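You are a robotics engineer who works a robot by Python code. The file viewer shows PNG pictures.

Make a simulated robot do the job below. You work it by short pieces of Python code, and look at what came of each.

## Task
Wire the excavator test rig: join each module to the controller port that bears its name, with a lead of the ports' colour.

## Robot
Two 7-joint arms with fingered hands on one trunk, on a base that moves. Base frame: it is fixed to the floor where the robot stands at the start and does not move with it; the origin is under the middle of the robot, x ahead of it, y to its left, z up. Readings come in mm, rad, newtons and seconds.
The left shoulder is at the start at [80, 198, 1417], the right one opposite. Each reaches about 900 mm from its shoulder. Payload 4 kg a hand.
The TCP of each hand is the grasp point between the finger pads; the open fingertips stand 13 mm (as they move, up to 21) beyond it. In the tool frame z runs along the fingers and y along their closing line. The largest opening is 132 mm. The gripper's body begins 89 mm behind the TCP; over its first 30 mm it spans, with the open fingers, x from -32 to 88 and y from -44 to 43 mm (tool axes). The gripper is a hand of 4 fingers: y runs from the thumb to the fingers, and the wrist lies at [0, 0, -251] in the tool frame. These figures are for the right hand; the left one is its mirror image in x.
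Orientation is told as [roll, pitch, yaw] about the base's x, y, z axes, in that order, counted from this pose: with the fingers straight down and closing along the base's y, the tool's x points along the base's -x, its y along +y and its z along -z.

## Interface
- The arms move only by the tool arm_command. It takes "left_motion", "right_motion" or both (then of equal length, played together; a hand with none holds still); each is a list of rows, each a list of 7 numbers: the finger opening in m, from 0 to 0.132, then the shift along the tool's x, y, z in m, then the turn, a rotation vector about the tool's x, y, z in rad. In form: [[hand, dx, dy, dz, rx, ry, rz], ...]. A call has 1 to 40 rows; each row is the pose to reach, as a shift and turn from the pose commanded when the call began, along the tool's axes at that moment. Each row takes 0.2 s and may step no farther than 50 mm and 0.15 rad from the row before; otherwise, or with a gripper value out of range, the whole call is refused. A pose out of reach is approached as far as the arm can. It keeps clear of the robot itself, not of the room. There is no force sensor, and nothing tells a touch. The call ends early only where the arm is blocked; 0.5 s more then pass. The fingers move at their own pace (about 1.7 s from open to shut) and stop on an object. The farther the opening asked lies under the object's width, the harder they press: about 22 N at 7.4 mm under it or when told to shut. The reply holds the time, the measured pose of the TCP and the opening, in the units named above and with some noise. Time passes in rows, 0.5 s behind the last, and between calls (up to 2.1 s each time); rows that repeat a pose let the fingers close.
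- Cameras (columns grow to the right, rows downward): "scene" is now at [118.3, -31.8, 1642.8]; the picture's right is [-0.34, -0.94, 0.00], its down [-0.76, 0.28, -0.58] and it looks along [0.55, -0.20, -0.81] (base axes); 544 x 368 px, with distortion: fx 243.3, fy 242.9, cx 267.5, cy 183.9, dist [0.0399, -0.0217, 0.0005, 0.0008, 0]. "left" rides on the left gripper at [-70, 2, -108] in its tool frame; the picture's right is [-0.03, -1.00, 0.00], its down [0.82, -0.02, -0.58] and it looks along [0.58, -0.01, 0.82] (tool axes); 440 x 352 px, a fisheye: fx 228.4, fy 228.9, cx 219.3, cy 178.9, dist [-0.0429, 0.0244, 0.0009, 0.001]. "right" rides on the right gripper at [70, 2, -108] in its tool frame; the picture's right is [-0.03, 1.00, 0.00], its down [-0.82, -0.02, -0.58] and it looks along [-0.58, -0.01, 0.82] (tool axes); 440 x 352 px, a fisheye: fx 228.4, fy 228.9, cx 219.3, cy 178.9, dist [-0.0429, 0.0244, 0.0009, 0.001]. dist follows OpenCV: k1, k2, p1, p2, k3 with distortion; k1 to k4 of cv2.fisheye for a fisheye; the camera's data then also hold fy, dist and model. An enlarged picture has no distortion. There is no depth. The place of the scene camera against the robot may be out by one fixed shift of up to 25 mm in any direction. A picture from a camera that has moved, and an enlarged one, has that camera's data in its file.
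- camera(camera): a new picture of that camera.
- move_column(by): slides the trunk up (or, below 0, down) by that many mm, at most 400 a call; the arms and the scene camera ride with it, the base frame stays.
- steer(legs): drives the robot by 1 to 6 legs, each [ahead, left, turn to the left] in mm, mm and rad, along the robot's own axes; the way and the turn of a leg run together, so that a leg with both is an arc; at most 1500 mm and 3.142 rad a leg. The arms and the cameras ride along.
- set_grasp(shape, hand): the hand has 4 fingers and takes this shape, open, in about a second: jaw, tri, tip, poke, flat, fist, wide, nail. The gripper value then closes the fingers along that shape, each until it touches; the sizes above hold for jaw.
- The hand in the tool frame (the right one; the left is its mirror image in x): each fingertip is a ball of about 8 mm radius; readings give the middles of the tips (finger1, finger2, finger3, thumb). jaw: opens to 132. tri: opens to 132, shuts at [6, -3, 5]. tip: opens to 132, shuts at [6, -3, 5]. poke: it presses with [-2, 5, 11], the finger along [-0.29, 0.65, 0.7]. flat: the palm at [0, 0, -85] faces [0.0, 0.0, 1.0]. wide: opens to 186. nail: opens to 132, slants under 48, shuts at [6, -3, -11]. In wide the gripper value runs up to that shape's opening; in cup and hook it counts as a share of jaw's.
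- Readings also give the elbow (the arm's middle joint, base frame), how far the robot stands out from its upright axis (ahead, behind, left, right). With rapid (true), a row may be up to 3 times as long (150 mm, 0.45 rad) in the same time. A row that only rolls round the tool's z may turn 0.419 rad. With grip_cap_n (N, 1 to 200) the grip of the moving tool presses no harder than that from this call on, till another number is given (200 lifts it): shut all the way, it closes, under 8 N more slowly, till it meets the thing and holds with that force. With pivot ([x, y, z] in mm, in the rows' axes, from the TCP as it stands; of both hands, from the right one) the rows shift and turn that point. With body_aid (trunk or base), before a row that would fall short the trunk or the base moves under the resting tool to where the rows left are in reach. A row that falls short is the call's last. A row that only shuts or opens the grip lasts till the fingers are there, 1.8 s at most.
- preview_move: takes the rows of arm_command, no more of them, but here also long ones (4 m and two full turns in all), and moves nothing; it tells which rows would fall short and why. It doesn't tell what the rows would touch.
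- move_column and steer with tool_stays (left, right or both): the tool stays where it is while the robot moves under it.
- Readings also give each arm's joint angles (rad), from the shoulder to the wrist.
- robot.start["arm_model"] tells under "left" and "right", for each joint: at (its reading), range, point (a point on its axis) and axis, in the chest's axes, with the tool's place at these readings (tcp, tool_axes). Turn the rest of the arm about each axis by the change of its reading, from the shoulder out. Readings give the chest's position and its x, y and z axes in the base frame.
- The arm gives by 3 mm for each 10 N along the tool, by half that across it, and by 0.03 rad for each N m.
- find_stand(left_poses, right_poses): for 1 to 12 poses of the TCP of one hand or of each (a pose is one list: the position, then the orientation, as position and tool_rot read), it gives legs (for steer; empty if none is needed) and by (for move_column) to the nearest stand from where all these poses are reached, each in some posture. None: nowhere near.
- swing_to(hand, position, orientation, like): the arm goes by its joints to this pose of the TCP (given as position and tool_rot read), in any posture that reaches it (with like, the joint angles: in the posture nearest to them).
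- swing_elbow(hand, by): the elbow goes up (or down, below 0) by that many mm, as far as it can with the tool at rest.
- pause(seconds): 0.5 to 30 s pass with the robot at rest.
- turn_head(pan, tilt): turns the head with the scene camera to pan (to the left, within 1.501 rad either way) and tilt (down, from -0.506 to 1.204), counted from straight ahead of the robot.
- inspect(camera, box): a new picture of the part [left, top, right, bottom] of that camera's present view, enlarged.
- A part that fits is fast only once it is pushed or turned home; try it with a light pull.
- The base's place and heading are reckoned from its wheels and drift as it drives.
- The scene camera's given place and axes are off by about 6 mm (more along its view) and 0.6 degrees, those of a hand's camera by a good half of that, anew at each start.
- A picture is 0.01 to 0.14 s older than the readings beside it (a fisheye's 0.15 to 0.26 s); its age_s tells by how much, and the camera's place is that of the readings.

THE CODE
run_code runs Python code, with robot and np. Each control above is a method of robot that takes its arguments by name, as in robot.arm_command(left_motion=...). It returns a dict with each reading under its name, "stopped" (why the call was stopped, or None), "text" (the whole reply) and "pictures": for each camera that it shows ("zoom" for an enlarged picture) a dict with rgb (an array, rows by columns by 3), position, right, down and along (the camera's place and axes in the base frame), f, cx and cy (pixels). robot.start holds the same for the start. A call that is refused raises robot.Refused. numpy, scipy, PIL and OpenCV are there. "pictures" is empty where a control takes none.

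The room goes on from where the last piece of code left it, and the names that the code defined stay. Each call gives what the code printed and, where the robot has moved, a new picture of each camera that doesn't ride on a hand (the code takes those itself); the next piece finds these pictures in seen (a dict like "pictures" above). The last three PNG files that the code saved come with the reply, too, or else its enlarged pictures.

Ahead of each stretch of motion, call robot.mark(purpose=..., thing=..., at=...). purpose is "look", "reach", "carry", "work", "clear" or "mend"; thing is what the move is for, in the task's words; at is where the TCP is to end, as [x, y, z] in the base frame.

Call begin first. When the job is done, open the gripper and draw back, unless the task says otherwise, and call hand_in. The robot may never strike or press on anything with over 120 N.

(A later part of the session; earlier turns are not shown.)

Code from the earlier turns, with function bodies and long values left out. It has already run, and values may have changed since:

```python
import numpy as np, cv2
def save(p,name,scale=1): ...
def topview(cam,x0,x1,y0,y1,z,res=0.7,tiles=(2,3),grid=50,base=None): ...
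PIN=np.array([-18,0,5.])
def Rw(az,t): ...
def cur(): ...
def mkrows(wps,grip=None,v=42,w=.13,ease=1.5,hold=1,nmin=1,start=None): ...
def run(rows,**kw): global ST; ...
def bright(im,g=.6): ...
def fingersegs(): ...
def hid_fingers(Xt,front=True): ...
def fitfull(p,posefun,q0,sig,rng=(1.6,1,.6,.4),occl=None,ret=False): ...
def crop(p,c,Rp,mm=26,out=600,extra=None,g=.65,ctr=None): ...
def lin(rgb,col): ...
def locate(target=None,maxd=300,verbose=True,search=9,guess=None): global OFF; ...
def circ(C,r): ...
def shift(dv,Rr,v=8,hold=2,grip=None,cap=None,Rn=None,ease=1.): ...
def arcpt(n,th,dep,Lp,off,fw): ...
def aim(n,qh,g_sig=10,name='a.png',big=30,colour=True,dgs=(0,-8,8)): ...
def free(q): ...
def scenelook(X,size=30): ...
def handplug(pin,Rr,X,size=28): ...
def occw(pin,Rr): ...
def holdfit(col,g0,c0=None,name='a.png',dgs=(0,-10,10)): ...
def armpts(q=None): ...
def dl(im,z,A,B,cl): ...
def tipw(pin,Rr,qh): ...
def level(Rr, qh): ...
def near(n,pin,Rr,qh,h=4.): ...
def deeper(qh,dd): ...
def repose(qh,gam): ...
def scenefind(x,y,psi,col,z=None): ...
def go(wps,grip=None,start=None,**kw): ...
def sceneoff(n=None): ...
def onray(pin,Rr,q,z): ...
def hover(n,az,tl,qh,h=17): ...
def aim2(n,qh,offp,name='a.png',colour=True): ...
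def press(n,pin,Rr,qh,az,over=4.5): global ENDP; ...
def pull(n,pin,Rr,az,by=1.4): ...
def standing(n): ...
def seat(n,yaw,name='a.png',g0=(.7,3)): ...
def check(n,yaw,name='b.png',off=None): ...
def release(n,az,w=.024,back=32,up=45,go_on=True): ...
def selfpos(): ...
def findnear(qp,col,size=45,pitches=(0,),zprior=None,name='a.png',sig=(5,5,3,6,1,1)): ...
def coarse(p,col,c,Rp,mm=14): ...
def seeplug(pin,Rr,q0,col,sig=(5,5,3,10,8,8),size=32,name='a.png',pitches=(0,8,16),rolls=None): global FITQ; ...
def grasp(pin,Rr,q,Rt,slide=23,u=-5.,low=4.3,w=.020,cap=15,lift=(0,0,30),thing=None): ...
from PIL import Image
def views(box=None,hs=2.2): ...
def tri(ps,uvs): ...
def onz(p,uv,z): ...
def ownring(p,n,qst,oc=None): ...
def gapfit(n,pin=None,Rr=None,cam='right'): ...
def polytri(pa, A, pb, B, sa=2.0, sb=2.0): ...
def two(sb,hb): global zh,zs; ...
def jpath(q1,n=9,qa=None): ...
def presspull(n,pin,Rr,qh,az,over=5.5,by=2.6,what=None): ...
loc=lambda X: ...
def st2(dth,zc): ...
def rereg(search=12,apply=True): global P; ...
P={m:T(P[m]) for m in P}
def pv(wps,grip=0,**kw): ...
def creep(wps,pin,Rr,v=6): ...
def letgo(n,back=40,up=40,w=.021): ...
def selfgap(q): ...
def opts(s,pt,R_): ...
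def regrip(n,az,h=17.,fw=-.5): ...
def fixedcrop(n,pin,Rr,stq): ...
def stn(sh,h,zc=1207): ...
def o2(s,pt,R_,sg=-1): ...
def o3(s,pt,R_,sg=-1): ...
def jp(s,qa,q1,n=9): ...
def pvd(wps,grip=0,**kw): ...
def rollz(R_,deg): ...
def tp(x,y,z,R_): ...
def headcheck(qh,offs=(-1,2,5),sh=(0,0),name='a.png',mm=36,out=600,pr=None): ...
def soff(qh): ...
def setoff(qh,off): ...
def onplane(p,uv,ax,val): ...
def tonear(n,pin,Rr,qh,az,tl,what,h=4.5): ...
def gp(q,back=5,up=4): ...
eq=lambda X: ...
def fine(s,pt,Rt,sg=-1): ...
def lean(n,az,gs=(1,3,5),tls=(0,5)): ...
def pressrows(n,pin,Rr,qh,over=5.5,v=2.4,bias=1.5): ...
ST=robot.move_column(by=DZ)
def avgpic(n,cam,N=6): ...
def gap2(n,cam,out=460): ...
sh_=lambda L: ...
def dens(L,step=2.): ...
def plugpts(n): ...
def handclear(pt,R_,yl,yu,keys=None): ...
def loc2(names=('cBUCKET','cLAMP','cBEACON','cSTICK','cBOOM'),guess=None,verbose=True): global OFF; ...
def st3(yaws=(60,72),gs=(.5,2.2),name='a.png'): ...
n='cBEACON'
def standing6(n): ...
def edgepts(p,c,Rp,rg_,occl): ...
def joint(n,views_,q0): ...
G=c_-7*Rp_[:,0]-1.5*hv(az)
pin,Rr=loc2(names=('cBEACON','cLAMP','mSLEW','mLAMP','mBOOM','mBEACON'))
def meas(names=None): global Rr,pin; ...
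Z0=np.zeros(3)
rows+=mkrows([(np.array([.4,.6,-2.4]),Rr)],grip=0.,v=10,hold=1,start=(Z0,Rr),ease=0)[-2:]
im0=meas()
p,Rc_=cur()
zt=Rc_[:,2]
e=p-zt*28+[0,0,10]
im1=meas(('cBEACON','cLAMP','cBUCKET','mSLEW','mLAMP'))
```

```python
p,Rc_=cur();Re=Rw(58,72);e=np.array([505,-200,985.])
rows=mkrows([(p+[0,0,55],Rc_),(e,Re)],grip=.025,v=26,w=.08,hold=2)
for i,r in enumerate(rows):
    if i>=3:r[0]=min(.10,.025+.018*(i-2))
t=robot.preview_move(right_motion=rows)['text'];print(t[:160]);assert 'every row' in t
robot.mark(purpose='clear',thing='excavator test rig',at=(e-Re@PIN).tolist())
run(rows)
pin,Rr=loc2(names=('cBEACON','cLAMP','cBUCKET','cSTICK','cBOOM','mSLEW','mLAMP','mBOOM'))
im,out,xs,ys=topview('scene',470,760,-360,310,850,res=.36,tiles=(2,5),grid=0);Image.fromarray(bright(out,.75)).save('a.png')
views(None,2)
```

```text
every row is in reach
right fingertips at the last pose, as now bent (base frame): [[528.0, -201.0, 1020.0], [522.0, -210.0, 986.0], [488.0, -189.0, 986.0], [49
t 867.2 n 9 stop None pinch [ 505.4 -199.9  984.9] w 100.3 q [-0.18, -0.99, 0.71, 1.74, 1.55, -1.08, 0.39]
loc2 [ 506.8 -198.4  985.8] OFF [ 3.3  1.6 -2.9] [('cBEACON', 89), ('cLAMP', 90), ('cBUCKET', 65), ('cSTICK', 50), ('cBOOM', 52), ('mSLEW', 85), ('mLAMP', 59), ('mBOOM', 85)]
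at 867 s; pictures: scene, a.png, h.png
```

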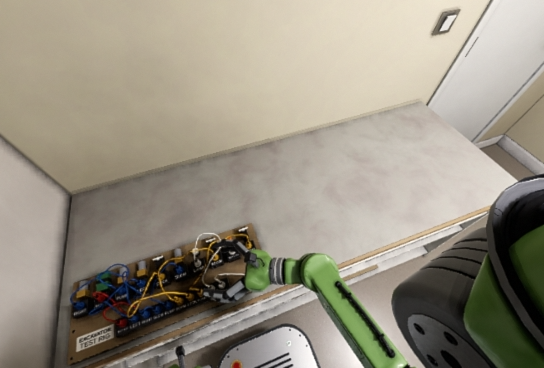

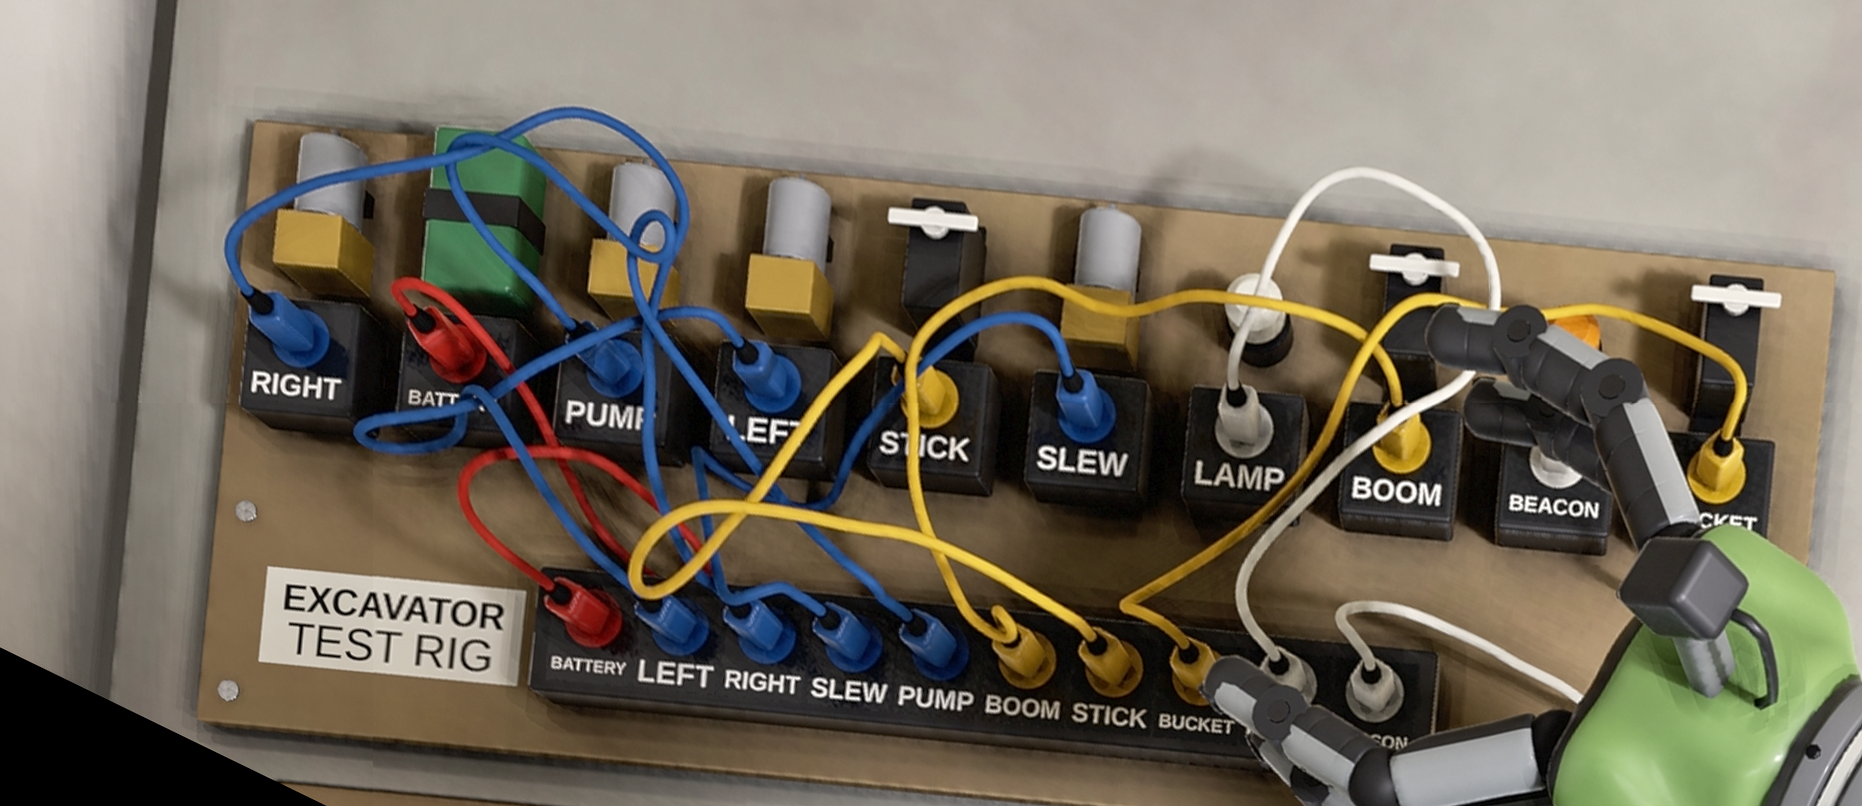

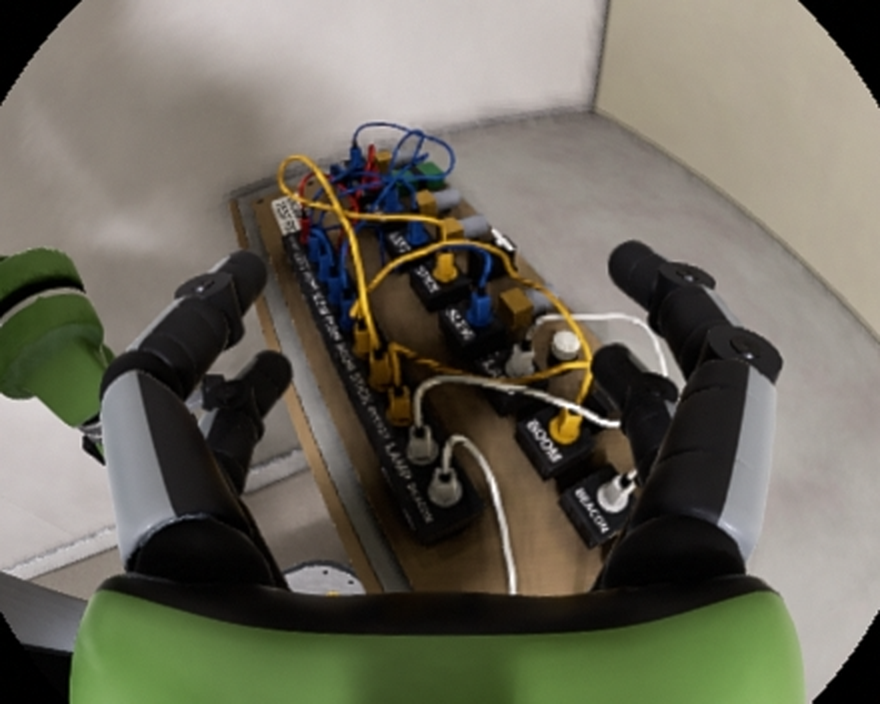

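```python
r=robot.camera(camera='scene')
print(r['text'][:1500])
from PIL import Image
Image.fromarray(r['pictures']['scene']['rgb']).resize((1088,736),Image.LANCZOS).save('final_scene.png')
r2=robot.camera(camera='right')
Image.fromarray(r2['pictures']['right']['rgb']).resize((1100,880),Image.LANCZOS).save('final_right.png')
```

```text
taken
at 867 s; pictures: final_scene.png, final_right.png
```

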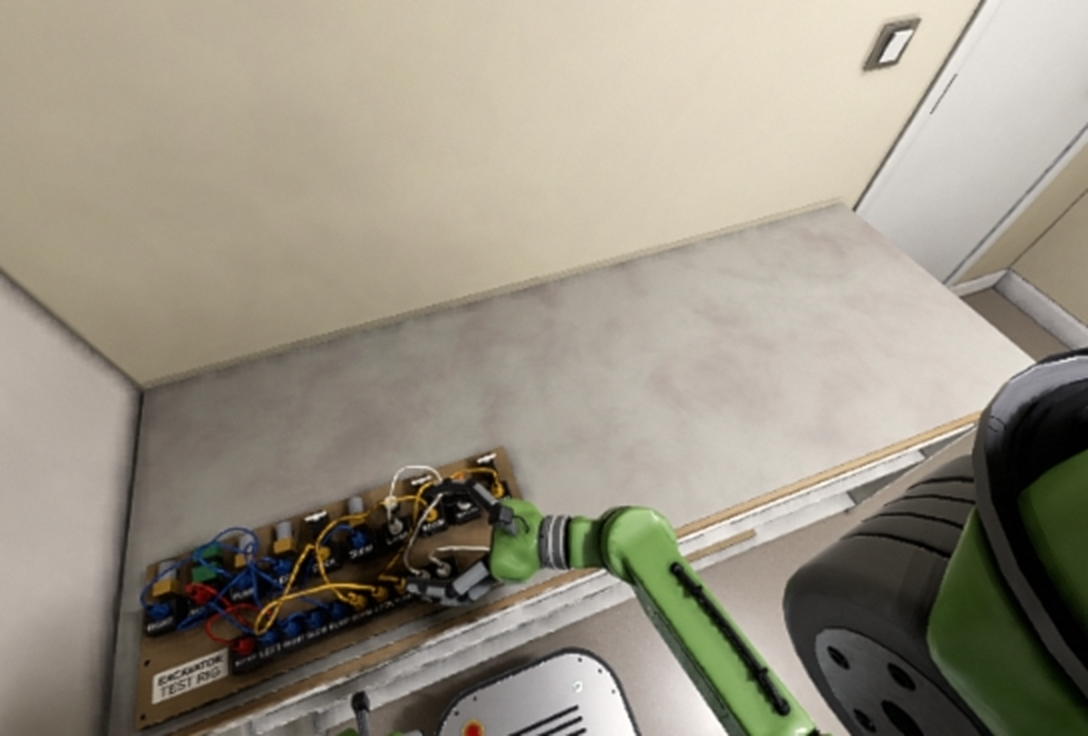

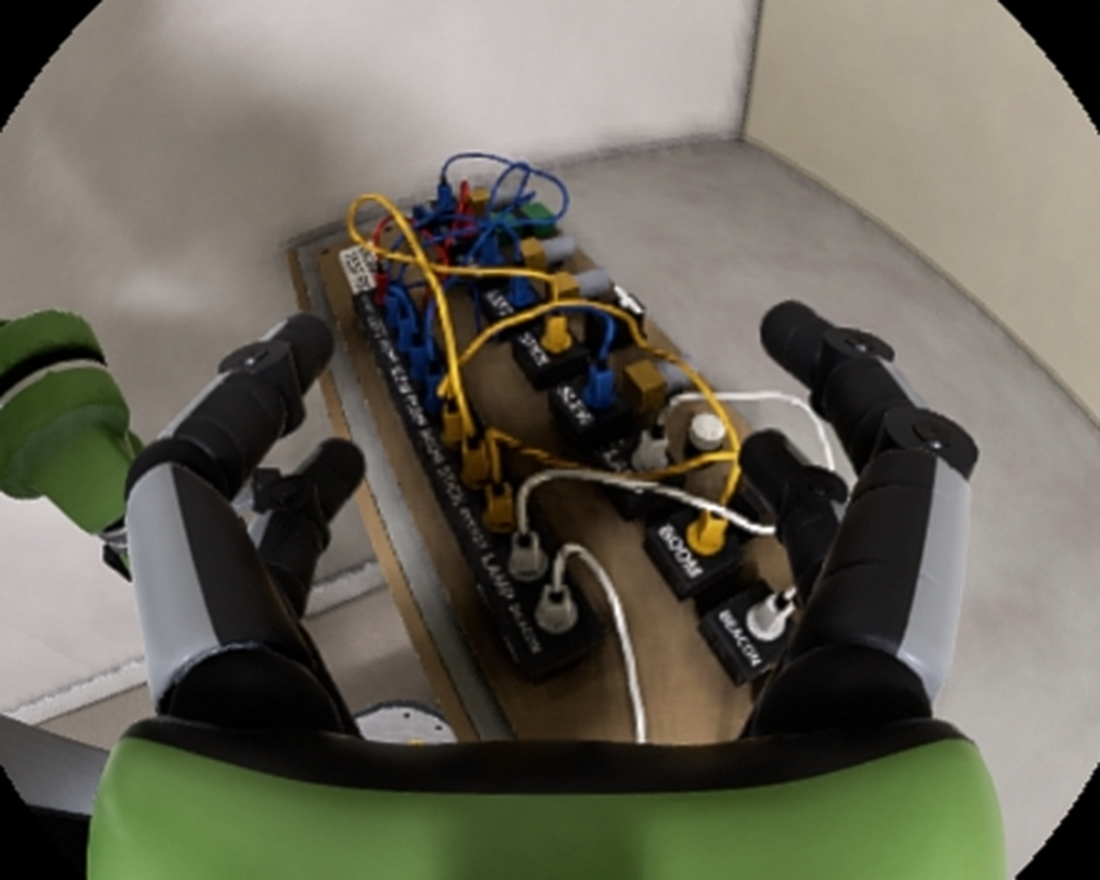

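Request:
hand_in()

```text
Handed in.
```

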